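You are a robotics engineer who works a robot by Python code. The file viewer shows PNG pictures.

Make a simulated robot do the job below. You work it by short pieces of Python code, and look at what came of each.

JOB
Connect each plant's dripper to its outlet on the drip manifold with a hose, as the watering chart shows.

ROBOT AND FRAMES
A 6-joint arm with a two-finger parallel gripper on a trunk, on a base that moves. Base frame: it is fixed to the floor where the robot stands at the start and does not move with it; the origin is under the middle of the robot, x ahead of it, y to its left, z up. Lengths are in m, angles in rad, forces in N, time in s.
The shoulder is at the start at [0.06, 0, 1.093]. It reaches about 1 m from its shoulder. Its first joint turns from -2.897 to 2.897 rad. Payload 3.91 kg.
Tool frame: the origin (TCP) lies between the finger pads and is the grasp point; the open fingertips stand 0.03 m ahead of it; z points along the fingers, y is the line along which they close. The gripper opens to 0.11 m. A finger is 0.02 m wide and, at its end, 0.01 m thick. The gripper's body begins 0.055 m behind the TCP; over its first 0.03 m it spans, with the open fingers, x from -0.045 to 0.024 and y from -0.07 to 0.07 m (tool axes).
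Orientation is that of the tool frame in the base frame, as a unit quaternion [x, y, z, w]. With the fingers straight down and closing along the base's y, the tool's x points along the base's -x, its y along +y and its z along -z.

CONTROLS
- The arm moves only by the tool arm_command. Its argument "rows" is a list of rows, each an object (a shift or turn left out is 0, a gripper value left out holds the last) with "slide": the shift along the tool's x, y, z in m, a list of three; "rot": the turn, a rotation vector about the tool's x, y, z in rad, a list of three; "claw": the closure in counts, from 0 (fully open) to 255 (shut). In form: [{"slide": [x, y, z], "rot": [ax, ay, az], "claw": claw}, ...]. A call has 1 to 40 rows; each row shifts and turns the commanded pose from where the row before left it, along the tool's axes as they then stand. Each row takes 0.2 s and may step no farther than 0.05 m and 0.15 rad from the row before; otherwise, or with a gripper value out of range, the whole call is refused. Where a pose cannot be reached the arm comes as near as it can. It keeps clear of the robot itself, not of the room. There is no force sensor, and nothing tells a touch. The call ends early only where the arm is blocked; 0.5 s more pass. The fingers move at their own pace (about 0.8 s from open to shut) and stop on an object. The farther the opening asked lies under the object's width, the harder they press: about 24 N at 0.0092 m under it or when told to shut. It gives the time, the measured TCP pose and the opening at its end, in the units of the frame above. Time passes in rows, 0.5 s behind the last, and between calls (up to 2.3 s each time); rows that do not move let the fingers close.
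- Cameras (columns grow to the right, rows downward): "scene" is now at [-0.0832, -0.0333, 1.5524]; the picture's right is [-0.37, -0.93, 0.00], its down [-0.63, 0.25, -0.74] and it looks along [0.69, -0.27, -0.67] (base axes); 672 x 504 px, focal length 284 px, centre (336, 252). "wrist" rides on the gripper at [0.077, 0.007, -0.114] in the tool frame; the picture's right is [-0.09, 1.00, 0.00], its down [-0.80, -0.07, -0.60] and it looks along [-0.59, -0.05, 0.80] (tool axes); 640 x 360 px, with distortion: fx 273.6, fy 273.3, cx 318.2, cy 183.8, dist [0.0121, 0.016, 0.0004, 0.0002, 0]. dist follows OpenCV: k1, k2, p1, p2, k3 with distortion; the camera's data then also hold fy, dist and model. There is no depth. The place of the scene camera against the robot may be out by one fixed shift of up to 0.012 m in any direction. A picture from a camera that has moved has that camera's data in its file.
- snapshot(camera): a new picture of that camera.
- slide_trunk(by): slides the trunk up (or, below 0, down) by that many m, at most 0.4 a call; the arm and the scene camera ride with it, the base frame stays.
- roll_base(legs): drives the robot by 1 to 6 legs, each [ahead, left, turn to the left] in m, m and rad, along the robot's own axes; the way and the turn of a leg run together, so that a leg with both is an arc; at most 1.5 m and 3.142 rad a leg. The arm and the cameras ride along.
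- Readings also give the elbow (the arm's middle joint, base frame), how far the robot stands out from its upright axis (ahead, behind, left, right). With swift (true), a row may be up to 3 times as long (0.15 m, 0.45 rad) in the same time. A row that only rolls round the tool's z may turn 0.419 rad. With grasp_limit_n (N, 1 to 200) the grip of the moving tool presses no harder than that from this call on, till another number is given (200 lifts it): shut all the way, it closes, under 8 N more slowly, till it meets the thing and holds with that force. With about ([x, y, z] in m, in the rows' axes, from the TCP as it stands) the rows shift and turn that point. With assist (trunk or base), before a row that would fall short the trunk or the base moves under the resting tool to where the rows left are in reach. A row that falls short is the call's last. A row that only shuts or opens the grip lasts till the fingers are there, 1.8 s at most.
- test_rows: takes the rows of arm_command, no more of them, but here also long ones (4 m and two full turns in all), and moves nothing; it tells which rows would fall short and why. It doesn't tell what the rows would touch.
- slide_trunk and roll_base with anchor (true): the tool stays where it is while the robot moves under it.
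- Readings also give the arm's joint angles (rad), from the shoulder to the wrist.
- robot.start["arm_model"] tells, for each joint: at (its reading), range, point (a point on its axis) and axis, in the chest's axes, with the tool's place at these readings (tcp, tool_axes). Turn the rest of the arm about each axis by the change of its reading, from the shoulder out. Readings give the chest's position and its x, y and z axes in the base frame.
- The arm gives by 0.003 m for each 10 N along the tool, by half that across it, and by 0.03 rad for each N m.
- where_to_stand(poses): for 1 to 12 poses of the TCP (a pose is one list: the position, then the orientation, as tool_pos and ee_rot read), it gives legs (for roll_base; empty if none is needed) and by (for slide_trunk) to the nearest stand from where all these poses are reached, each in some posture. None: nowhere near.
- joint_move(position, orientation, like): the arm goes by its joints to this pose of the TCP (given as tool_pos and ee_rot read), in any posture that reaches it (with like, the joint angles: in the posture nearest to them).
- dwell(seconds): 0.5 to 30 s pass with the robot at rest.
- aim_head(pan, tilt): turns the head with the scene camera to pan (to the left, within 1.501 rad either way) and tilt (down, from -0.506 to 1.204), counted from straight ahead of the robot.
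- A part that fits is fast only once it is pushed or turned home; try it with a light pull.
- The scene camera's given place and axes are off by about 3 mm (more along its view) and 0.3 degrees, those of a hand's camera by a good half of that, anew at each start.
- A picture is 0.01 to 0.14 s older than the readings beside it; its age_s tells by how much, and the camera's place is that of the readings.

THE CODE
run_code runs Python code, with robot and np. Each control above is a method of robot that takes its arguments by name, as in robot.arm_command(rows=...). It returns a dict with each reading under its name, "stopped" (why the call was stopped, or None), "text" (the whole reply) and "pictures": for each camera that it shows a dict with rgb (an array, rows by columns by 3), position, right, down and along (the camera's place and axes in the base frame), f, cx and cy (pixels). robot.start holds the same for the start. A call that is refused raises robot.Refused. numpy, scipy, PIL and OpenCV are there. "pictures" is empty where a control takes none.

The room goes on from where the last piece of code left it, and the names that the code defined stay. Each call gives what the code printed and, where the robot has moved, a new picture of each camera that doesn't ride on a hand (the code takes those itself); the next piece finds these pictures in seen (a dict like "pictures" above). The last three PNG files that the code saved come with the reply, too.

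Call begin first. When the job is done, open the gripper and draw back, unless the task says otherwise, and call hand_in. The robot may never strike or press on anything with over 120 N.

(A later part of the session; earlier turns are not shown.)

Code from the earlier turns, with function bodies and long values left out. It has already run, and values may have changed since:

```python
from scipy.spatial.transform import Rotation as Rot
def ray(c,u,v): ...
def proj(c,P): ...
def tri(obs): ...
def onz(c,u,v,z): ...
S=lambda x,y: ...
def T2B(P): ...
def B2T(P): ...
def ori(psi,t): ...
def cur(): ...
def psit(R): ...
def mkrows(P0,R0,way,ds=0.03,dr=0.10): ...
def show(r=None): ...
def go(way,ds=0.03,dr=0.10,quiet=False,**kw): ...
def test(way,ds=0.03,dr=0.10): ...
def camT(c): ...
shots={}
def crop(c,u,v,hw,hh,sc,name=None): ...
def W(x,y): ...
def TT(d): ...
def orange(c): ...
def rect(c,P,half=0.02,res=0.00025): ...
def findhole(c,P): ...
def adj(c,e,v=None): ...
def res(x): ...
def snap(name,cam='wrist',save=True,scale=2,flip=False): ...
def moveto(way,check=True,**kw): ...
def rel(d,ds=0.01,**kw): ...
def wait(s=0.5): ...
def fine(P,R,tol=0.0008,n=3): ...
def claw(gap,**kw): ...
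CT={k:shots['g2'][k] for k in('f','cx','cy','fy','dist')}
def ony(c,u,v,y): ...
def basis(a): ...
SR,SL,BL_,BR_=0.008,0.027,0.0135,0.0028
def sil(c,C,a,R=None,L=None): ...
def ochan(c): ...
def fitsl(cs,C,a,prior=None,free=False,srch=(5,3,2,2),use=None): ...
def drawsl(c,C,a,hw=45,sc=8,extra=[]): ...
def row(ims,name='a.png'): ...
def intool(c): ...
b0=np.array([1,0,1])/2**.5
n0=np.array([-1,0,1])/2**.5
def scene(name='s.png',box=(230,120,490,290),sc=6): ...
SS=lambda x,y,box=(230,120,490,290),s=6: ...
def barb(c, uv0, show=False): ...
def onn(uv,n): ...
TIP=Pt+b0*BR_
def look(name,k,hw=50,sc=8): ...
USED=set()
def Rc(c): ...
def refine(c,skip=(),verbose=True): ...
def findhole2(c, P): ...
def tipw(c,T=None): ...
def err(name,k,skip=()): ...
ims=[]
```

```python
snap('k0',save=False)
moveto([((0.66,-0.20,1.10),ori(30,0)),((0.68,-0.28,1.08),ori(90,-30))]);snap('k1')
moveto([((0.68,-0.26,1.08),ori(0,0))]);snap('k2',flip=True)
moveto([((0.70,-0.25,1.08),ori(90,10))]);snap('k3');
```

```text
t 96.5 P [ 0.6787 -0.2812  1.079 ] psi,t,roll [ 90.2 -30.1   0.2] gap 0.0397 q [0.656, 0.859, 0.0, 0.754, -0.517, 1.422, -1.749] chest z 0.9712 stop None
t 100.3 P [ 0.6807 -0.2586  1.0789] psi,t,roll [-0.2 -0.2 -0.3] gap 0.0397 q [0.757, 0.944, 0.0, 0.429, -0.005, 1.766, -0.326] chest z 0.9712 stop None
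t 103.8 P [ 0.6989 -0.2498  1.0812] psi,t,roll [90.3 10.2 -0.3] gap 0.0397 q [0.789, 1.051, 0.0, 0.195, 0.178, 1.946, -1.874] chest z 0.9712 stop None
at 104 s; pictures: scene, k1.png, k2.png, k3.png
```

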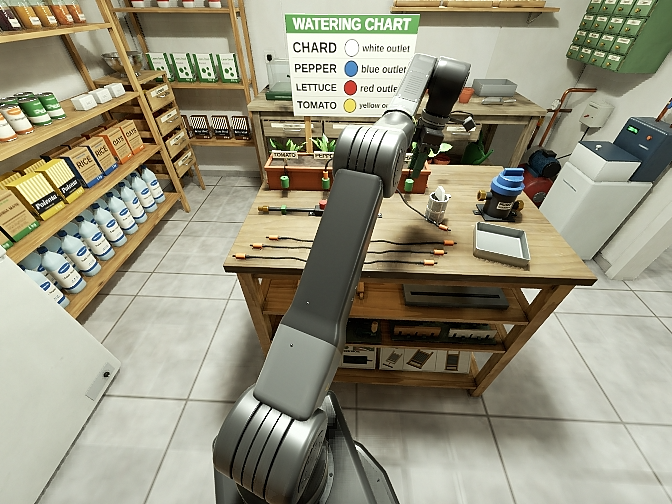

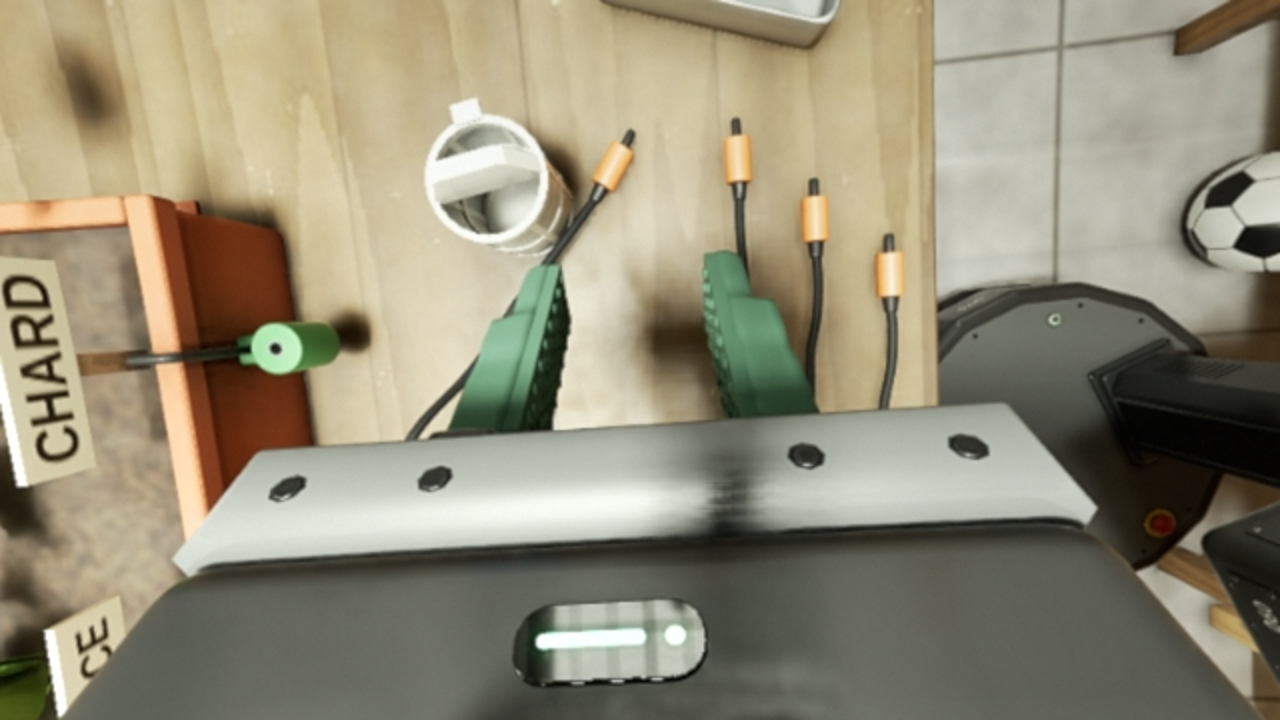

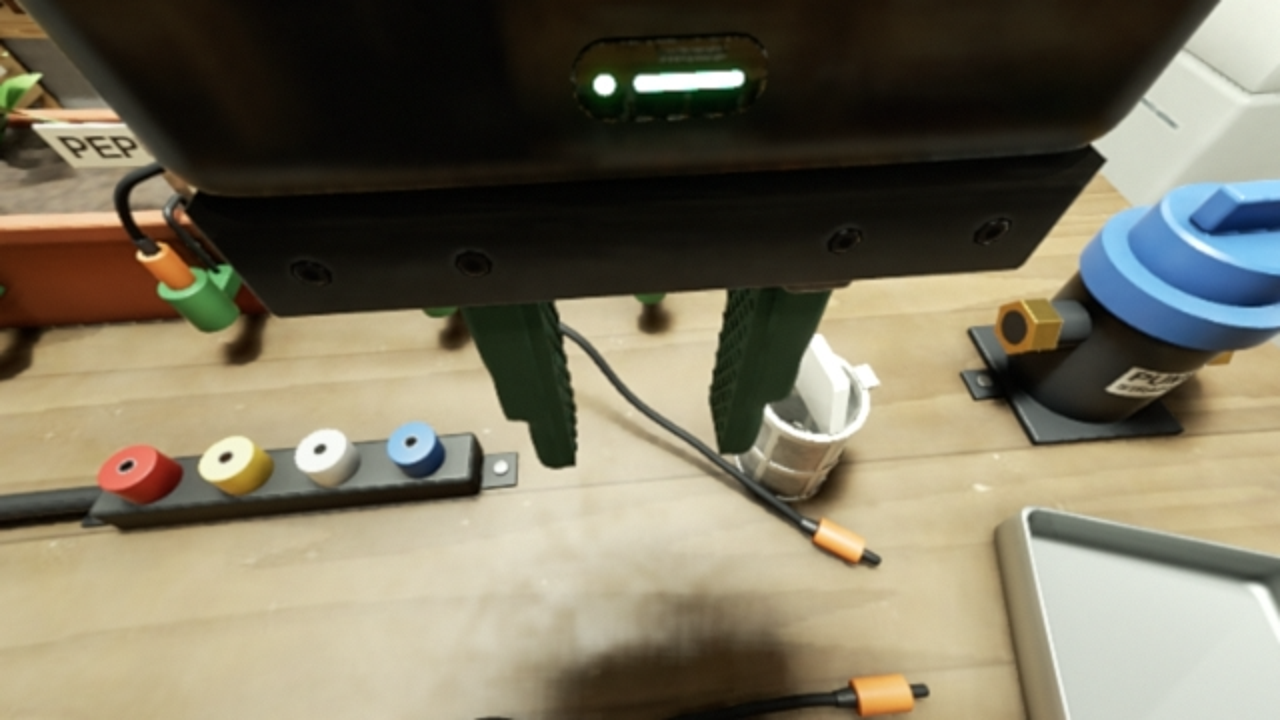

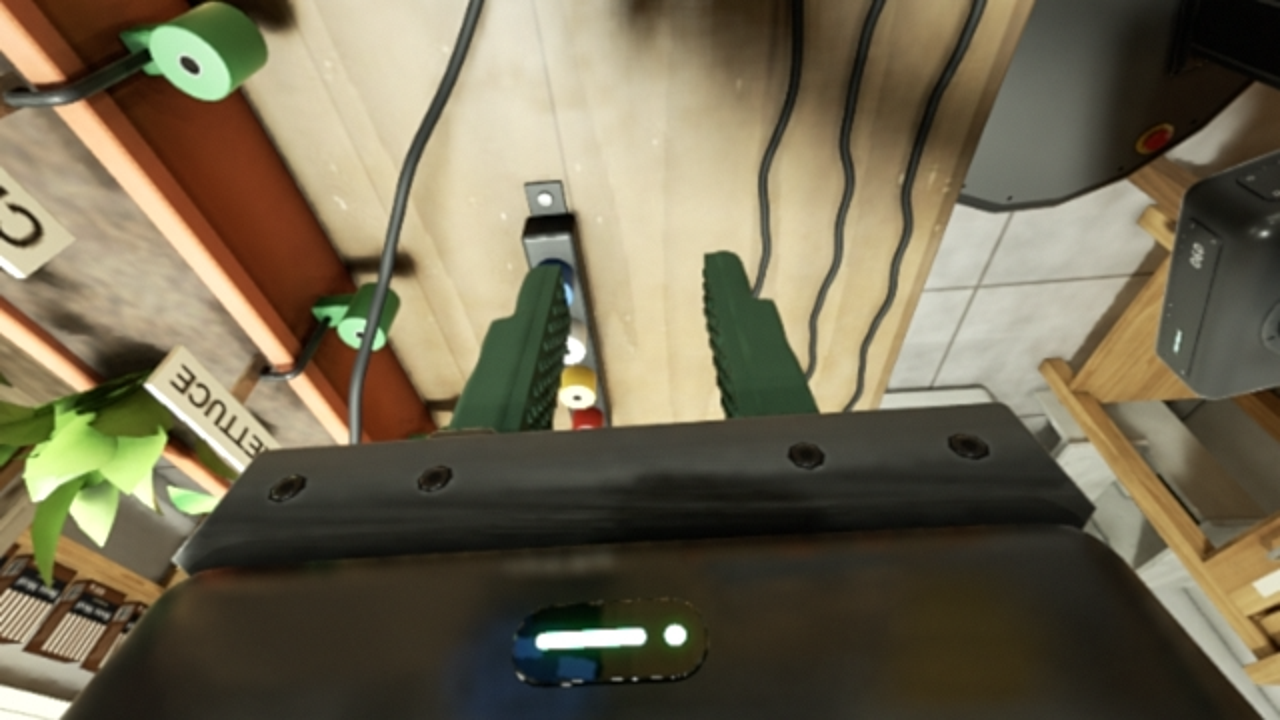

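```python
def WF(x,y): return W(1279-x,719-y)
def dense(pl,n=40):
    pl=np.array(pl,float);return np.concatenate([np.linspace(a,b,n,endpoint=False) for a,b in zip(pl[:-1],pl[1:])])
def curve(c1,pl1,c2,pl2):
    R2=[ray(c2,*q) for q in dense(pl2)];out=[]
    for q in pl1:
        o,d=ray(c1,*q)
        ds=[abs((o2-o)@np.cross(d,d2))/np.linalg.norm(np.cross(d,d2)) for o2,d2 in R2];i=int(np.argmin(ds))
        P,e=tri([(c1,*q),(c2,*dense(pl2)[i])]);print(P,round(ds[i]*1000,1));out.append(P)
    return np.array(out)
pk2=[WF(*q) for q in [(565,329),(600,362),(630,396),(680,432),(730,470),(770,500),(810,527)]]
pk3=[W(*q) for q in [(476,0),(455,65),(430,120),(408,170),(395,225),(383,285),(368,345),(357,385),(355,440)]]
pk0=[WF(*q) for q in [(805,377),(840,410),(880,447),(940,483),(985,513),(1015,550),(1050,583),(1110,617),(1170,647),(1240,690)]]
curve(shots['k3'],pk3,shots['k0'],pk0);print()
curve(shots['k3'],pk3[:5],shots['k2'],pk2)
print('filter tab',tri([(shots['k1'],*W(465,108)),(shots['k2'],*WF(868,375))]))
print('filter rim centre',tri([(shots['k1'],*W(486,178)),(shots['k2'],*WF(818,398))]))
print('sleeve',tri([(shots['k1'],*W(613,166)),(shots['k2'],*WF(839,541))]))
print('label corner',tri([(shots['k1'],*W(18,487)),(shots['k0'],*WF(892,302))]))
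```

```text
[ 0.7664 -0.2867  0.8901] 0.2
[ 0.7815 -0.2643  0.8997] 0.1
[ 0.7956 -0.2469  0.9162] 0.2
[ 0.8073 -0.2317  0.9339] 0.1
[ 0.818  -0.2112  0.9472] 0.3
[ 0.8302 -0.1865  0.9613] 0.2
[ 0.8404 -0.1652  0.9817] 0.1
[ 0.8477 -0.151   0.9956] 0.1
[ 0.8419 -0.1396  1.0133] 16.6

[ 0.7668 -0.2864  0.8895] 0.3
[ 0.7812 -0.2646  0.9009] 0.0
[ 0.7956 -0.2469  0.9165] 0.1
[ 0.8086 -0.2305  0.9312] 0.1
[ 0.8062 -0.2218  0.9571] 13.1
filter tab (array([ 0.7567, -0.3868,  0.952 ]), [[-0.2, 0.7], [-0.6, -0.2]])
filter rim centre (array([ 0.7526, -0.3592,  0.9404]), [[0.6, -1.4], [1.3, 0.5]])
sleeve (array([ 0.6945, -0.3756,  0.8712]), [[-0.2, 0.4], [-0.5, -0.2]])
label corner (array([ 0.9286, -0.2351,  1.0119]), [[-1.0, 0.5], [-0.2, -0.3]])
at 104 s; pictures: none, as the robot has not moved
```

```python
def ori3(psi,t,roll):
    h=np.array([np.cos(np.radians(psi)),np.sin(np.radians(psi)),0])
    return Rot.from_rotvec(h*np.radians(roll)).as_matrix()@ori(psi,t)
Rh=ori3(55,-5,-22);print(Rh[:,2])
G=np.array([0.7815,-0.2643,0.900])
Ph=G-Rh[:,2]*0.018
moveto([(Ph-Rh[:,2]*0.09,Rh)]);c=snap('m0',save=False)
moveto([(Ph-Rh[:,2]*0.04,Rh)],ds=0.015);c=snap('m1');print(proj(c,G)*2,proj(CT,[0,0,0.018])*2)
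```

```text
[ 0.2557 -0.2854 -0.9237]
t 106.1 P [ 0.754  -0.2345  1.    ] psi,t,roll [ 55.1  -5.5 -21.7] gap 0.0397 q [0.637, 0.946, 0.0, 0.735, -0.253, 1.155, -1.086] chest z 0.9712 stop None
t 107.2 P [ 0.7659 -0.2483  0.9543] psi,t,roll [ 54.6  -5.4 -22. ] gap 0.0397 q [0.653, 1.016, 0.0, 0.73, -0.255, 1.084, -1.075] chest z 0.9712 stop None
[633.5137 246.9868] [630.5393 307.9367]
at 107 s; pictures: scene, m1.png
```

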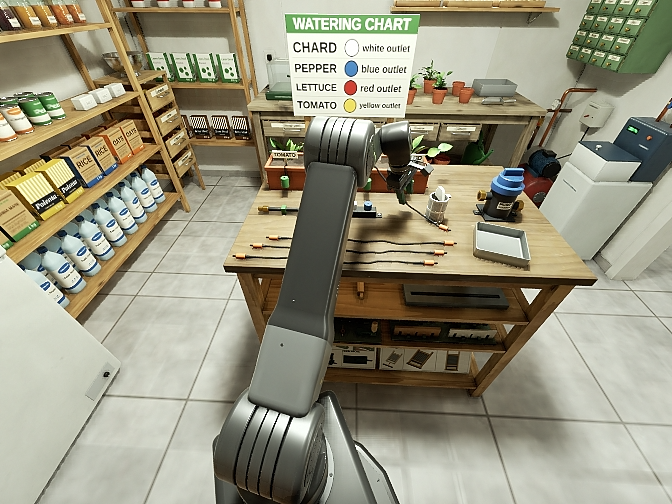

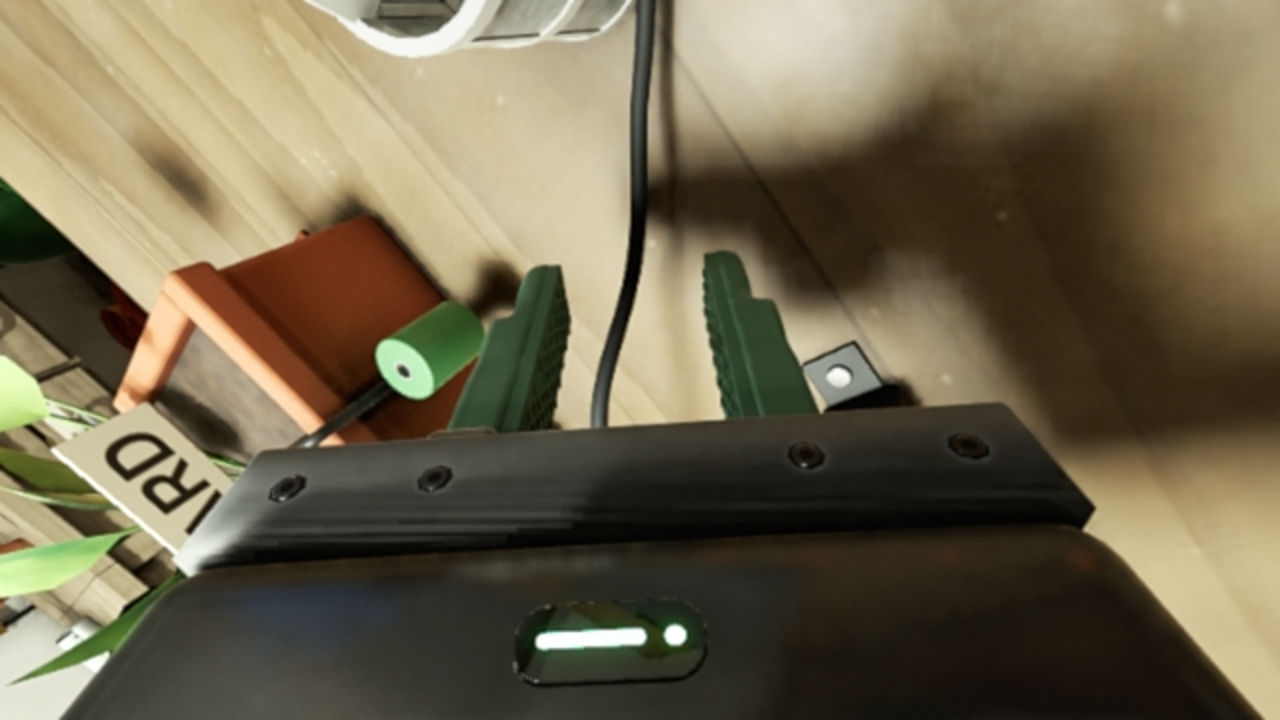

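```python
moveto([(Ph,Rh)],ds=0.01)
claw(0.0,grasp_limit_n=8);wait(0.5);show()
R2=ori3(64,-5,-22)
moveto([(Ph+[-0.025,0.015,0.003],Rh),(Ph+[-0.075,0.07,0.005],R2)],ds=0.008)
snap('m2');scene();
```

```text
t 108.7 P [ 0.7767 -0.2599  0.9158] psi,t,roll [ 55.   -5.3 -22.4] gap 0.0397 q [0.665, 1.086, 0.0, 0.702, -0.26, 1.035, -1.079] chest z 0.9712 stop None
t 111.2 P [ 0.7787 -0.2589  0.9149] psi,t,roll [ 55.3  -5.6 -22.1] gap 0.0057 q [0.663, 1.089, 0.0, 0.696, -0.258, 1.038, -1.087] chest z 0.9712 stop None
t 111.8 P [ 0.7788 -0.259   0.9149] psi,t,roll [ 55.3  -5.6 -22.2] gap 0.0057 q [0.663, 1.089, 0.0, 0.696, -0.258, 1.038, -1.087] chest z 0.9712 stop None
t 115.0 P [ 0.7009 -0.1879  0.9217] psi,t,roll [ 63.8  -5.2 -21.8] gap 0.0057 q [0.599, 0.85, 0.0, 1.15, -0.262, 0.812, -1.115] chest z 0.9712 stop None
at 115 s; pictures: scene, m2.png, s.png
```

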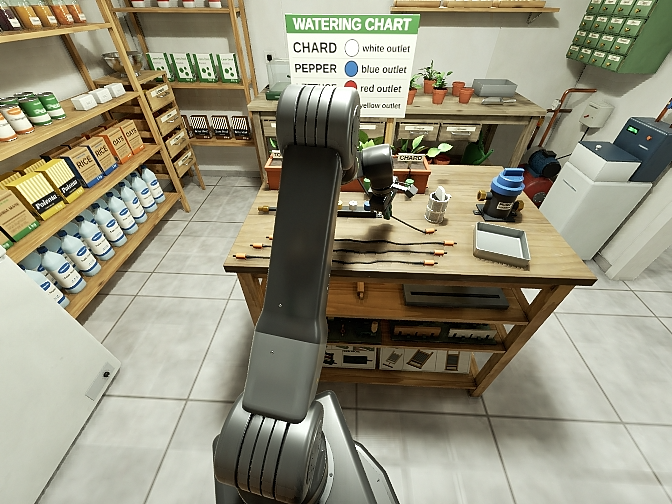

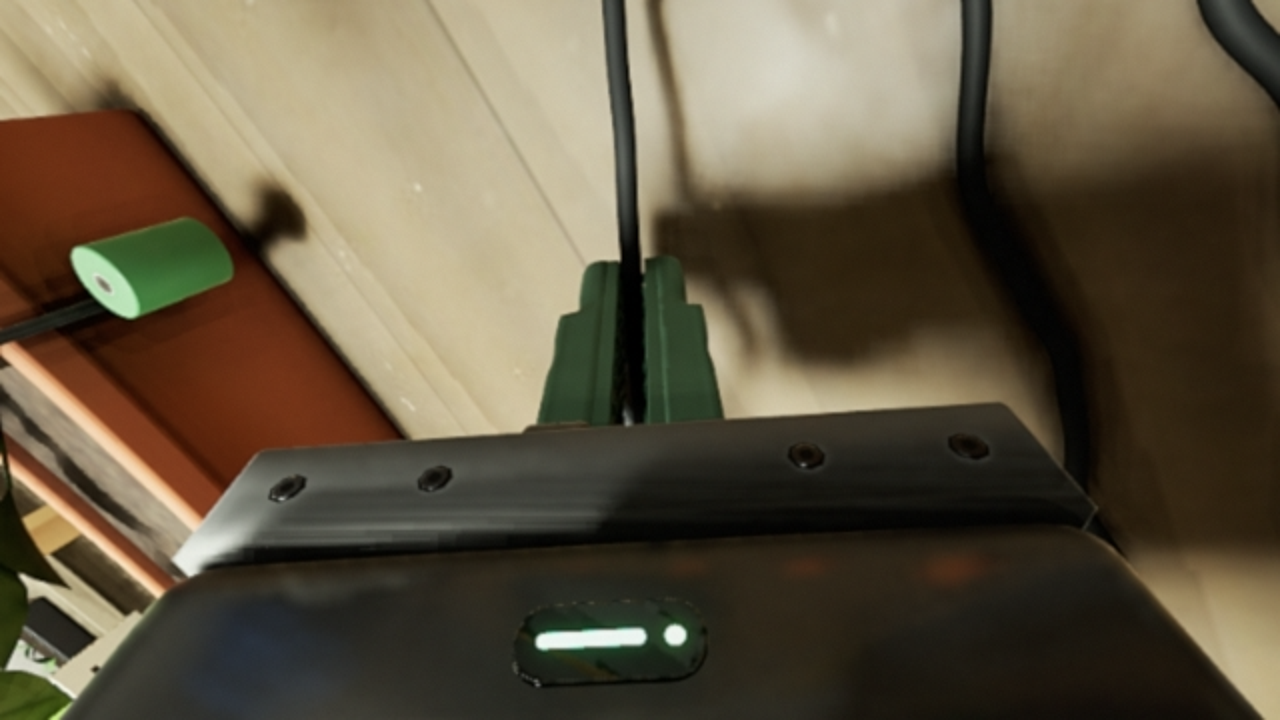

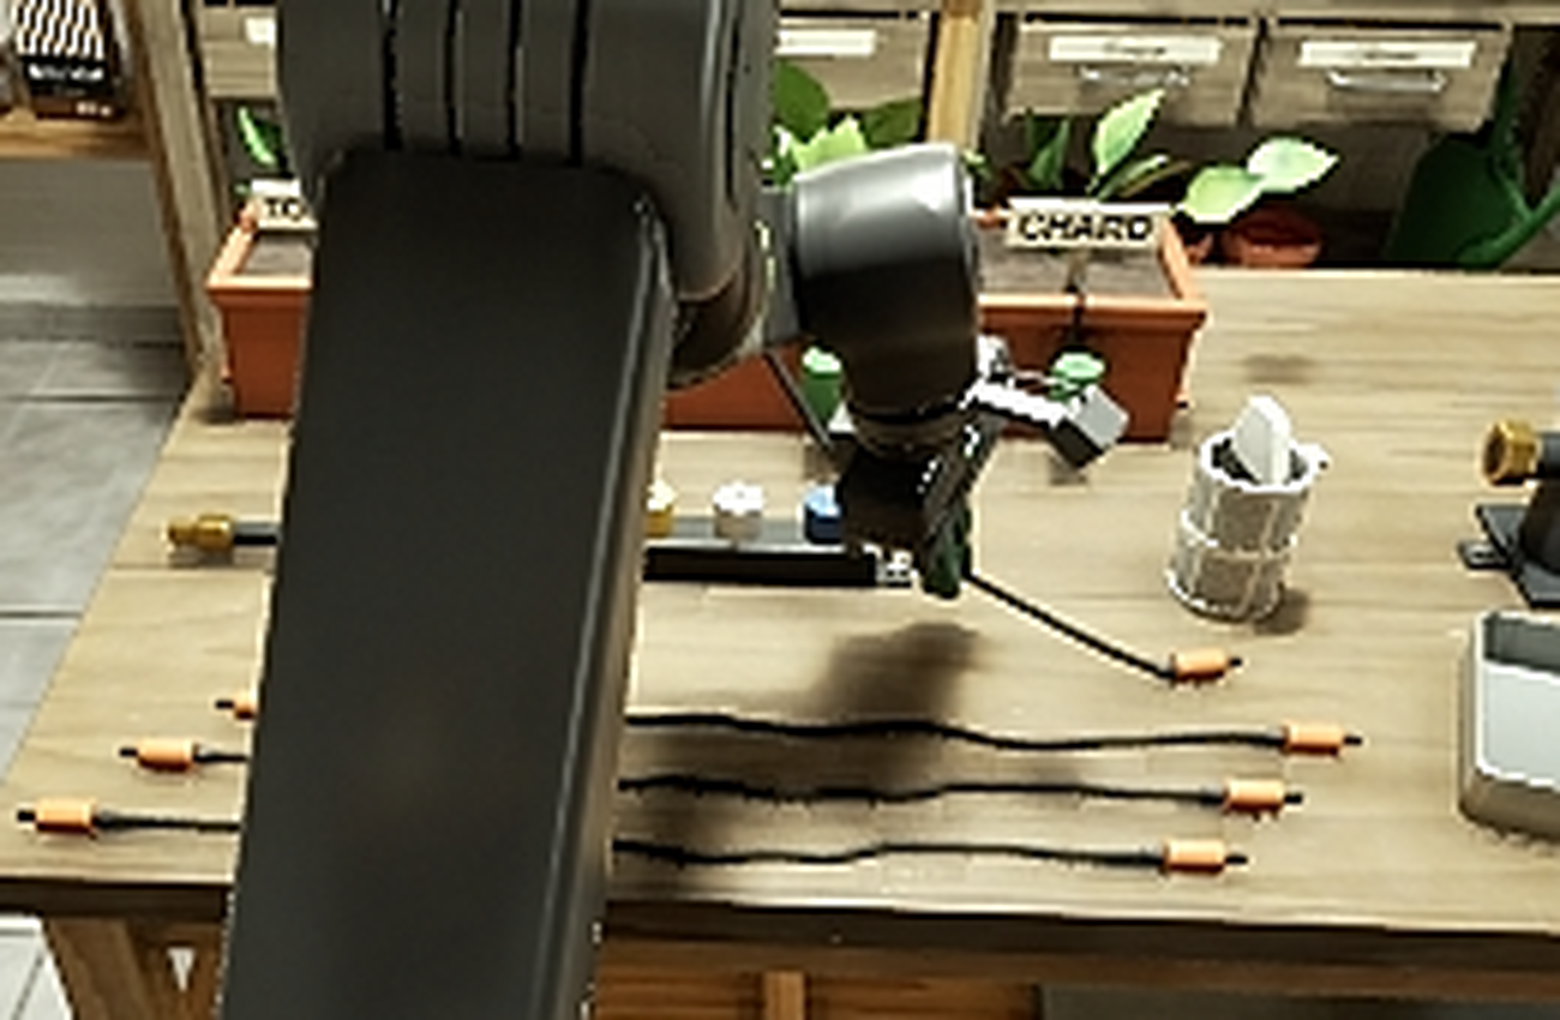

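```python
moveto([(Ph+[-0.095,0.125,0.005],R2)],ds=0.008)
claw(0.04,grasp_limit_n=200);wait(1.0)
P,R=cur();moveto([(P-R[:,2]*0.07+[-0.01,-0.01,0],R)],ds=0.012)
moveto([((0.65,-0.24,1.02),ori(90,-35))]);snap('m3');scene();
```

```text
t 117.3 P [ 0.6803 -0.1351  0.922 ] psi,t,roll [ 64.1  -5.3 -22.2] gap 0.0057 q [0.515, 0.789, 0.0, 1.283, -0.319, 0.761, -0.988] chest z 0.9712 stop None
t 118.5 P [ 0.6805 -0.1348  0.9219] psi,t,roll [ 64.1  -5.3 -22.2] gap 0.0407 q [0.515, 0.789, 0.0, 1.281, -0.318, 0.763, -0.988] chest z 0.9712 stop None
t 121.2 P [ 0.652  -0.1285  0.9886] psi,t,roll [ 64.1  -5.3 -22.2] gap 0.0407 q [0.506, 0.648, 0.0, 1.314, -0.291, 0.869, -1.023] chest z 0.9721 stop None
t 123.6 P [ 0.6504 -0.2389  1.0186] psi,t,roll [ 90.1 -35.    0.2] gap 0.0407 q [0.586, 0.791, 0.0, 1.096, -0.648, 1.223, -1.51] chest z 0.9722 stop None
at 124 s; pictures: scene, m3.png, s.png
```

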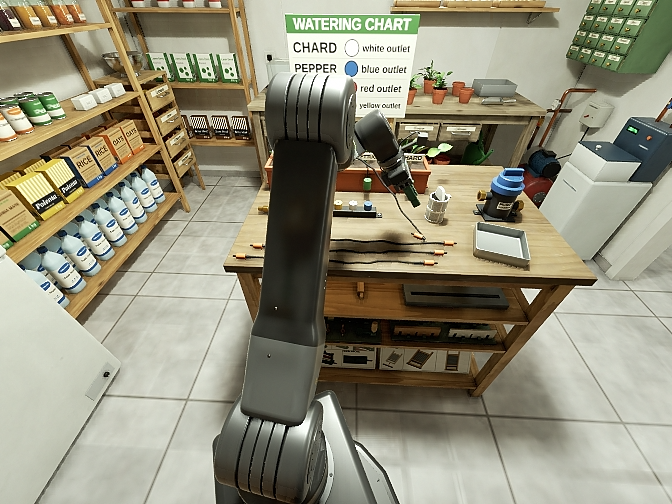

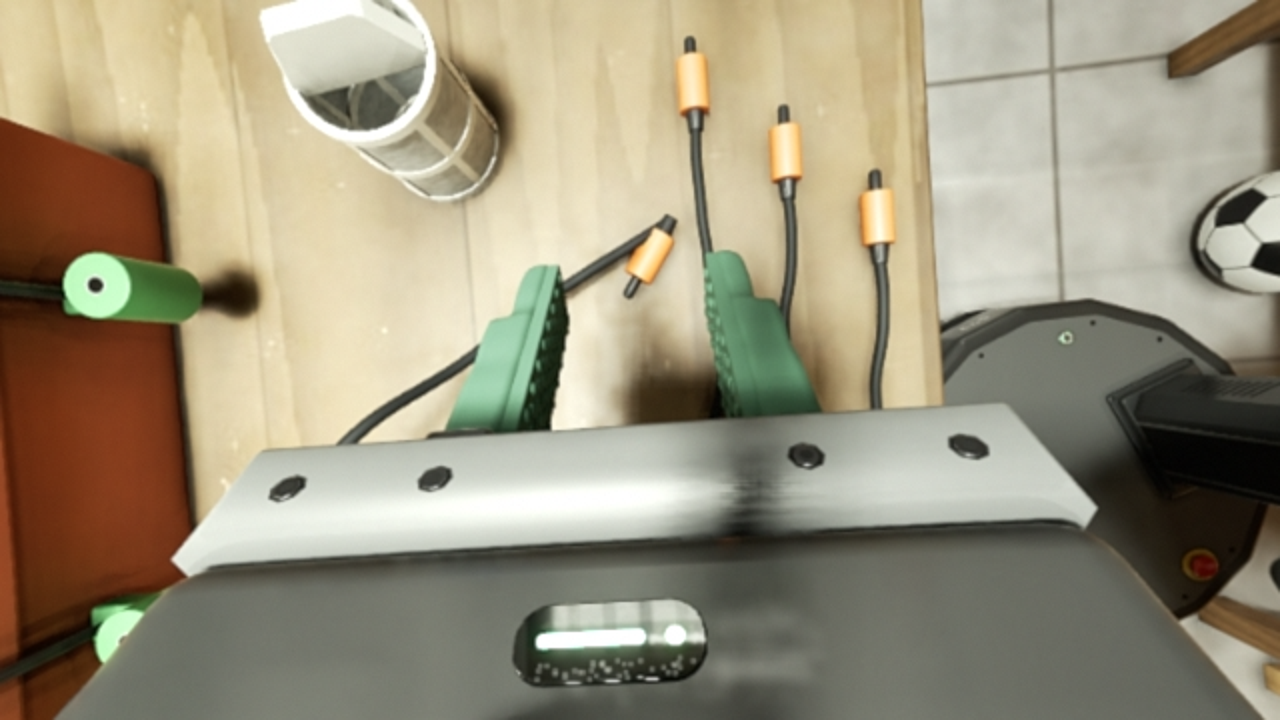

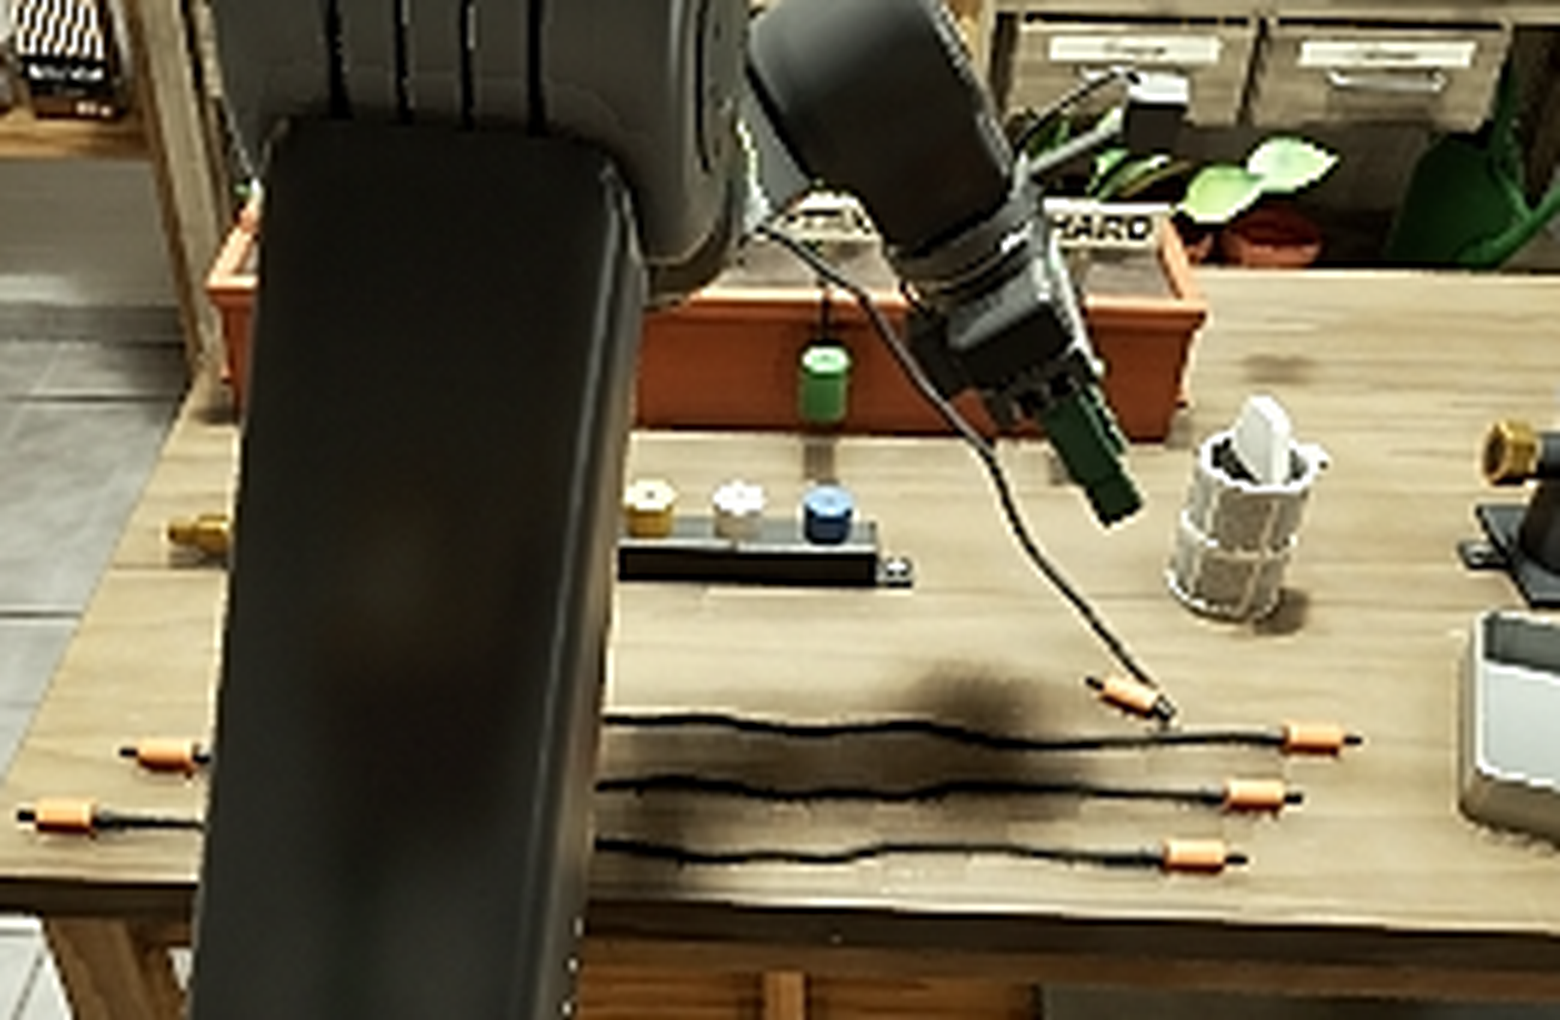

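```python
ZS=0.8662
def az(v): return np.degrees(np.arctan2(v[1],v[0]))
def flat(a): a=np.array([a[0],a[1],0.]);return a/np.linalg.norm(a)
def fit1(c,C,a,**kw): return fitsl([c],C,a,prior=lambda C,a:[(C[2]-ZS)/0.0005,a[2]/0.02],**kw)
def grasp_pose(C,a,psi=None):
    a=flat(a);p=az(-a) if psi is None else psi
    return np.array([C[0],C[1],ZS])-0.017*a+[0,0,0.0203],ori(p,-45)
def hover(C,a,hs=(0.05,0.014)):
    ims=[]
    for h in hs:
        P,R=grasp_pose(C,a);moveto([(P+[0,0,h],R)],ds=0.015)
        c=snap('p',save=False);C,a,e=fit1(c,C,a,srch=(7,4,2,2));print('sleeve',C,'az',az(a).round(1),'tilt',a[2].round(2),e.round(2));ims.append(drawsl(c,C,a,60,6))
    row(ims);return C,a
c=shots['m3']
C=onz(c,*W(692,83),ZS);a=flat(onz(c,*W(689,40),ZS)-C);print(C,a)
CA=onz(c,*W(650,256),ZS);aA=flat(onz(c,*W(628,296),ZS)-CA);print('A',CA,az(aA))
C,a,e=fit1(c,C,a);print(C,a)
C,a=hover(C,a);snap('w');
```

```text
[ 0.6179 -0.3759  0.8662] [ 0.0073 -1.      0.    ]
A [ 0.6459 -0.288   0.8662] 57.05510895286645
[ 0.6179 -0.3754  0.8661] [ 0.0192 -0.9998  0.0054]
t 126.1 P [ 0.6159 -0.3592  0.9361] psi,t,roll [ 91.2 -45.2  -0.2] gap 0.0407 q [0.775, 0.89, 0.0, 1.278, -0.984, 0.916, -1.326] chest z 0.9708 stop None
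sleeve [ 0.6179 -0.3748  0.8662] az -89.5 tilt 0.03 0.32
t 127.1 P [ 0.6194 -0.3572  0.9004] psi,t,roll [ 90.2 -45.1  -0. ] gap 0.0407 q [0.771, 0.949, 0.0, 1.283, -1.021, 0.899, -1.246] chest z 0.9708 stop None
sleeve [ 0.6169 -0.3771  0.8659] az -89.7 tilt 0.03 0.52
at 127 s; pictures: scene, a.png, w.png
```

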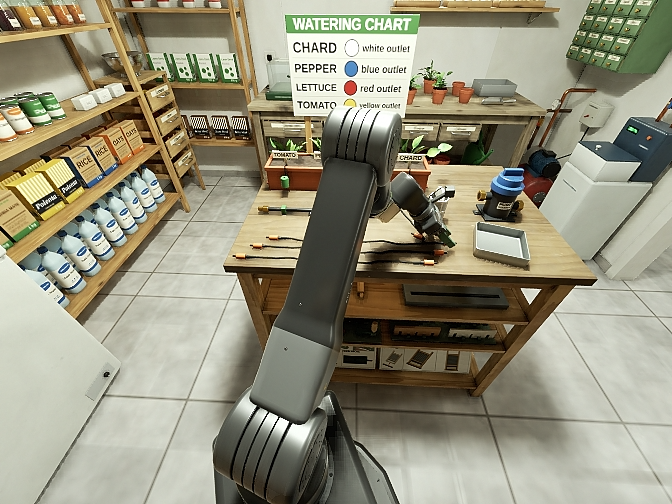

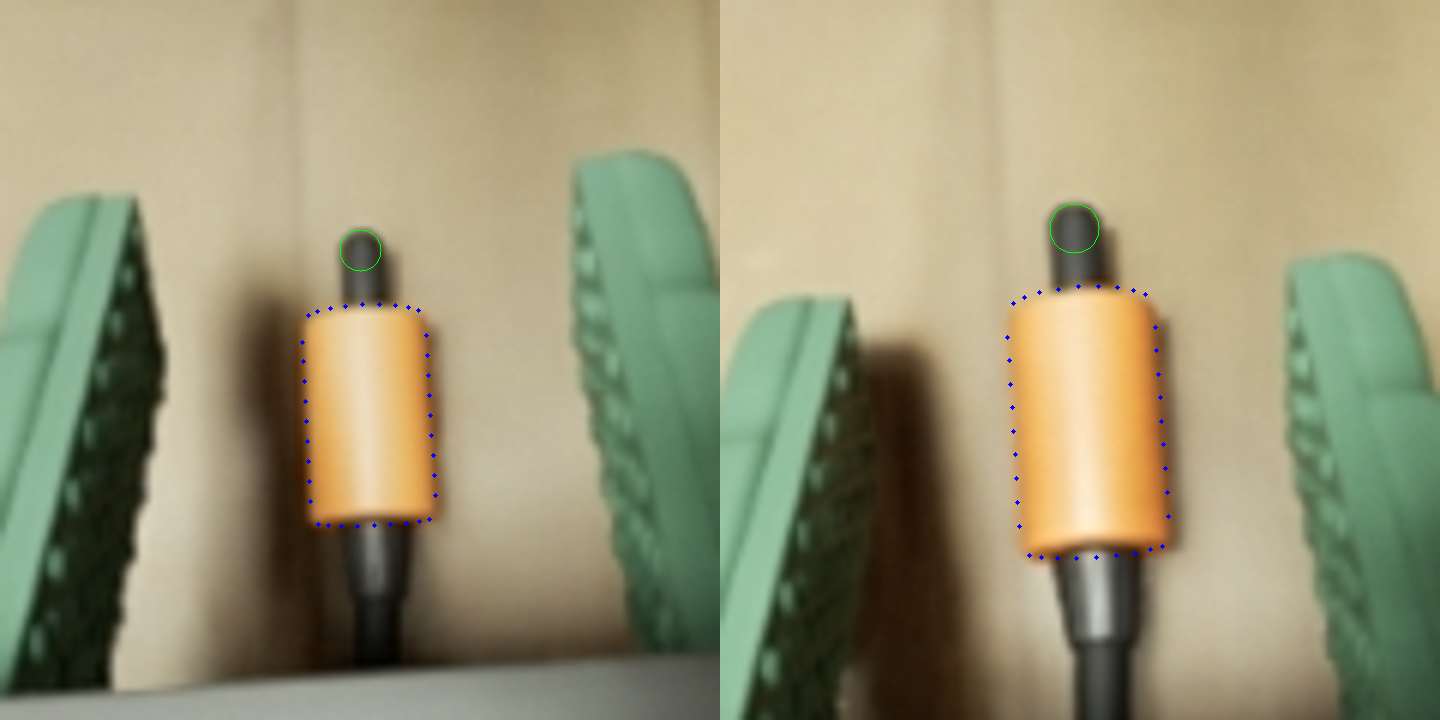

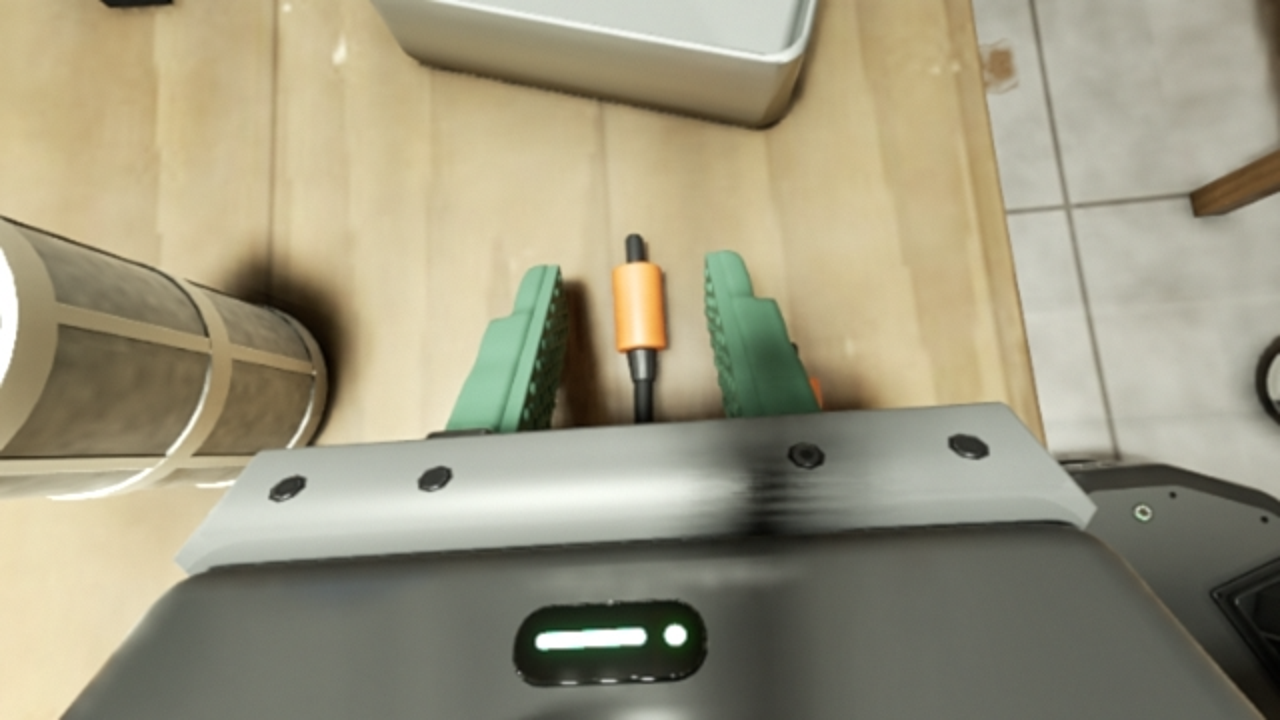

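```python
def campose(c):
    # tool pose implied by the picture's camera pose
    R=Rc(c)@np.linalg.inv(Rc(CT));return c['position']-R@CT['position'],R
def descend(C,a,c):
    Pt,Rt=campose(c);P,R=grasp_pose(C,a)
    d=P-Pt;d[2]=P[2]-(Pt[2]+cur()[0][2])/2
    rel(d,ds=0.005)
    c=snap('pa',save=False)
    Ct,at,e=fitsl([intool(c)],0.017*b0+0.021*n0,b0,prior=lambda C,a:[(C@n0-0.021)/0.002,a@n0/0.03])
    zz=(campose(c)[0][2]+cur()[0][2])/2
    print('b,n,y',Ct@b0,Ct@n0,Ct[1],'tilt',at@n0,at[1],'n by height',zz-ZS)
    return c,Ct,at,zz-ZS
def close_lift(c,Ct,at,n,lift=0.03):
    global TIP
    claw(0.0);c6=snap('pb',save=False)
    rel([0,0,lift]);c7=snap('pc',save=False)
    q0=proj(CT,Ct+at*0.022)
    for cc in(c,c6,c7):
        x=barb(cc,q0);Pt=onn(x[:2],n);print('barb px',x[:4],'b',Pt@b0,'y',Pt[1])
    TIP=Pt+b0*BR_
    row([drawsl(intool(cc),Ct,at,50,6,[Pt]) for cc in(c,c6,c7)])
claw(0.03)
c,Ct,at,nh=descend(C,a,shots['p'])
close_lift(c,Ct,at,nh-0.001)
```

```text
t 127.7 P [ 0.6195 -0.3577  0.9003] psi,t,roll [ 90.2 -45.1   0.1] gap 0.0304 q [0.771, 0.949, 0.0, 1.281, -1.019, 0.899, -1.25] chest z 0.9708 stop None
t 128.5 P [ 0.6174 -0.3605  0.888 ] psi,t,roll [ 90.2 -45.1  -0. ] gap 0.0304 q [0.777, 0.967, 0.0, 1.286, -1.038, 0.883, -1.225] chest z 0.9708 stop None
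b,n,y 0.016221717010089922 0.024274457957675372 0.0004864486950528703 tilt -0.03035771268048648 0.0011529288552737142 n by height 0.02206166400314702
t 129.3 P [ 0.6167 -0.359   0.889 ] psi,t,roll [ 90.3 -45.2  -0.1] gap 0.0143 q [0.777, 0.967, 0.0, 1.292, -1.045, 0.883, -1.218] chest z 0.9708 stop None
t 130.6 P [ 0.6168 -0.3599  0.916 ] psi,t,roll [ 90.  -45.1   0.1] gap 0.0149 q [0.773, 0.925, 0.0, 1.274, -1.0, 0.915, -1.285] chest z 0.9707 stop None
barb px [315.383  118.7399   5.4856   0.3686] b 0.03686196227954204 y 0.00093566098709379
barb px [316.121  118.2939   5.9136   0.2671] b 0.037106484607030574 y 0.0013996200918863838
barb px [315.6057 117.0822   4.8672   0.0687] b 0.03790225851444497 y 0.0011338878888220855
at 131 s; pictures: scene, a.png
```

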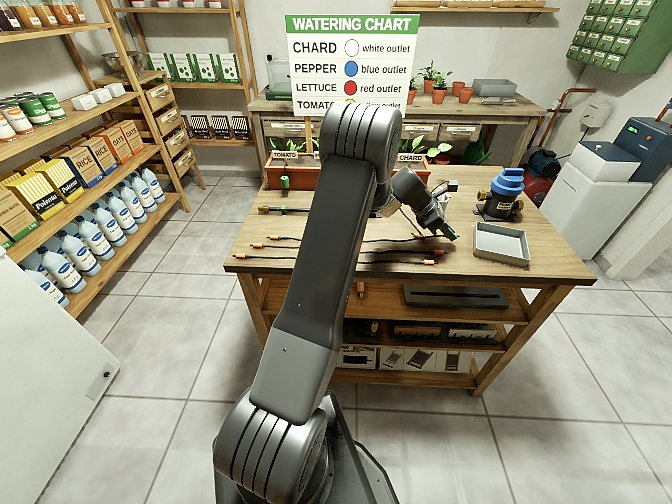

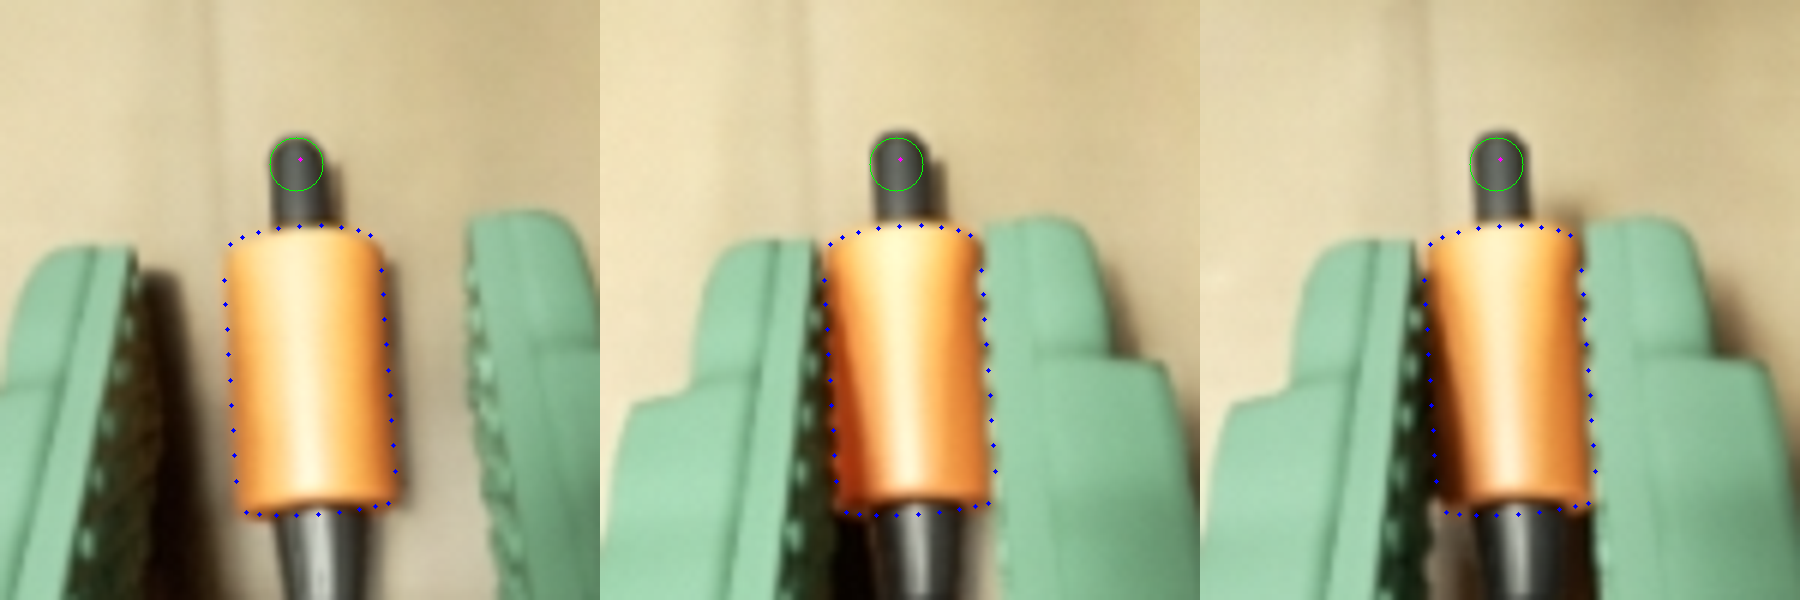

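```python
def grasp_pose(C,a,psi=None):
    a=flat(a);p=az(-a) if psi is None else psi
    return np.array([C[0],C[1],ZS])-0.0188*a+[0,0,0.0200],ori(p,-45)
rel([0,0,-0.03]);claw(0.03);rel([0,0.003,0.004]);wait()
c=snap('p',save=False);C,a,e=fit1(c,C,a);print(C,az(a),e)
c,Ct,at,nh=descend(C,a,c)
close_lift(c,Ct,at,nh-0.001)
```

```text
t 131.7 P [ 0.6184 -0.3596  0.888 ] psi,t,roll [ 90.2 -45.4   0. ] gap 0.0147 q [0.777, 0.969, 0.0, 1.286, -1.042, 0.885, -1.223] chest z 0.9708 stop None
t 132.5 P [ 0.6181 -0.3585  0.8883] psi,t,roll [ 90.3 -45.1  -0. ] gap 0.0308 q [0.777, 0.967, 0.0, 1.286, -1.038, 0.881, -1.227] chest z 0.9708 stop None
t 133.1 P [ 0.6174 -0.3568  0.8925] psi,t,roll [ 90.3 -45.    0.1] gap 0.0306 q [0.771, 0.96, 0.0, 1.288, -1.031, 0.888, -1.234] chest z 0.9707 stop None
[ 0.6186 -0.3759  0.8655] -89.33418582747683 0.5923637232913919
t 134.1 P [ 0.6181 -0.3571  0.8893] psi,t,roll [ 90.2 -45.3   0.1] gap 0.0305 q [0.773, 0.965, 0.0, 1.29, -1.038, 0.883, -1.223] chest z 0.9709 stop None
b,n,y 0.019315059108309444 0.024540339533744415 0.0007574200466943782 tilt -0.05895731197887272 -0.0025067406370302588 n by height 0.02313107648879431
t 134.9 P [ 0.6185 -0.3566  0.8879] psi,t,roll [ 90.4 -45.2  -0.1] gap 0.0144 q [0.773, 0.965, 0.0, 1.293, -1.042, 0.883, -1.222] chest z 0.9708 stop None
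t 136.1 P [ 0.6159 -0.356   0.9145] psi,t,roll [ 90.4 -45.1   0. ] gap 0.0144 q [0.77, 0.923, 0.0, 1.286, -1.005, 0.911, -1.274] chest z 0.9707 stop None
code18:14: RuntimeWarning: overflow encountered in exp
  return fg+(bg-fg)/(1+np.exp(-d/s))
barb px [315.4067 113.9869   5.3444   0.4117] b 0.04033505621984236 y 0.0010846408450992506
barb px [315.2247 113.9816   5.5517   0.3674] b 0.04034805518696824 y 0.0009735956100066353
barb px [314.9153 113.1184   4.8347   0.0918] b 0.040918562760356894 y 0.0008176211539334165
at 136 s; pictures: scene, a.png
```

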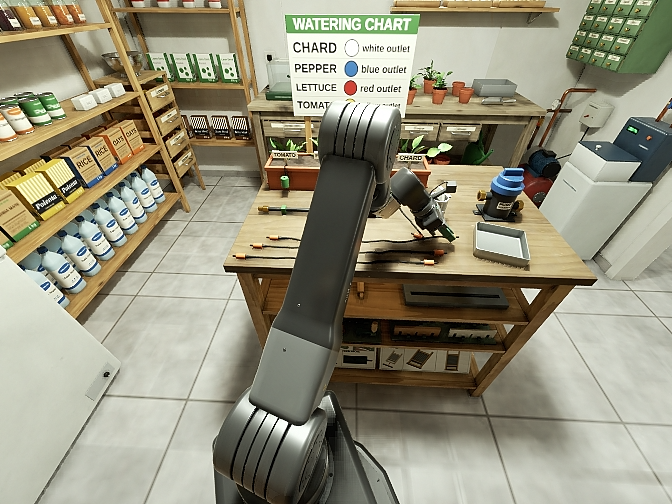

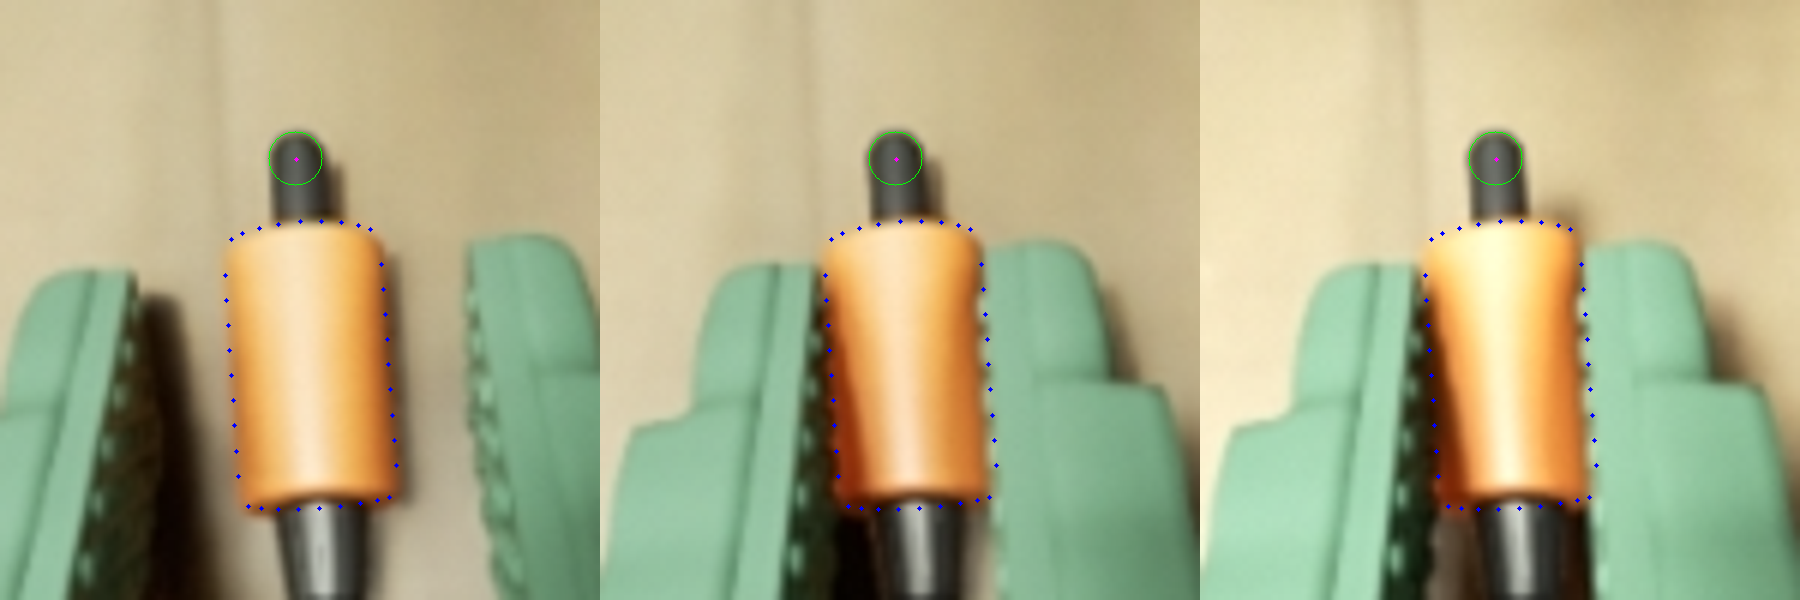

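```python
TIP=onn((314.92,113.12),0.020)+b0*BR_;print(TIP@b0,TIP[1])
ZS=0.8675
moveto([((0.617,-0.34,0.99),ori(90,-30)),((0.64,-0.27,1.04),ori(60,10)),((0.70,-0.18,1.03),ori(20,45)),((0.76,-0.125,1.0),ori(0,45))],ds=0.02,dr=0.08)
snap('w',flip=True);scene();
```

```text
0.042806244289480884 0.0009178683151128374
t 143.2 P [ 0.7609 -0.1263  1.0021] psi,t,roll [-0.2 45.1  0.2] gap 0.0146 q [0.583, 0.745, 0.0, 1.143, 0.23, 0.48, -0.309] chest z 0.9708 stop None
at 143 s; pictures: scene, w.png, s.png
```

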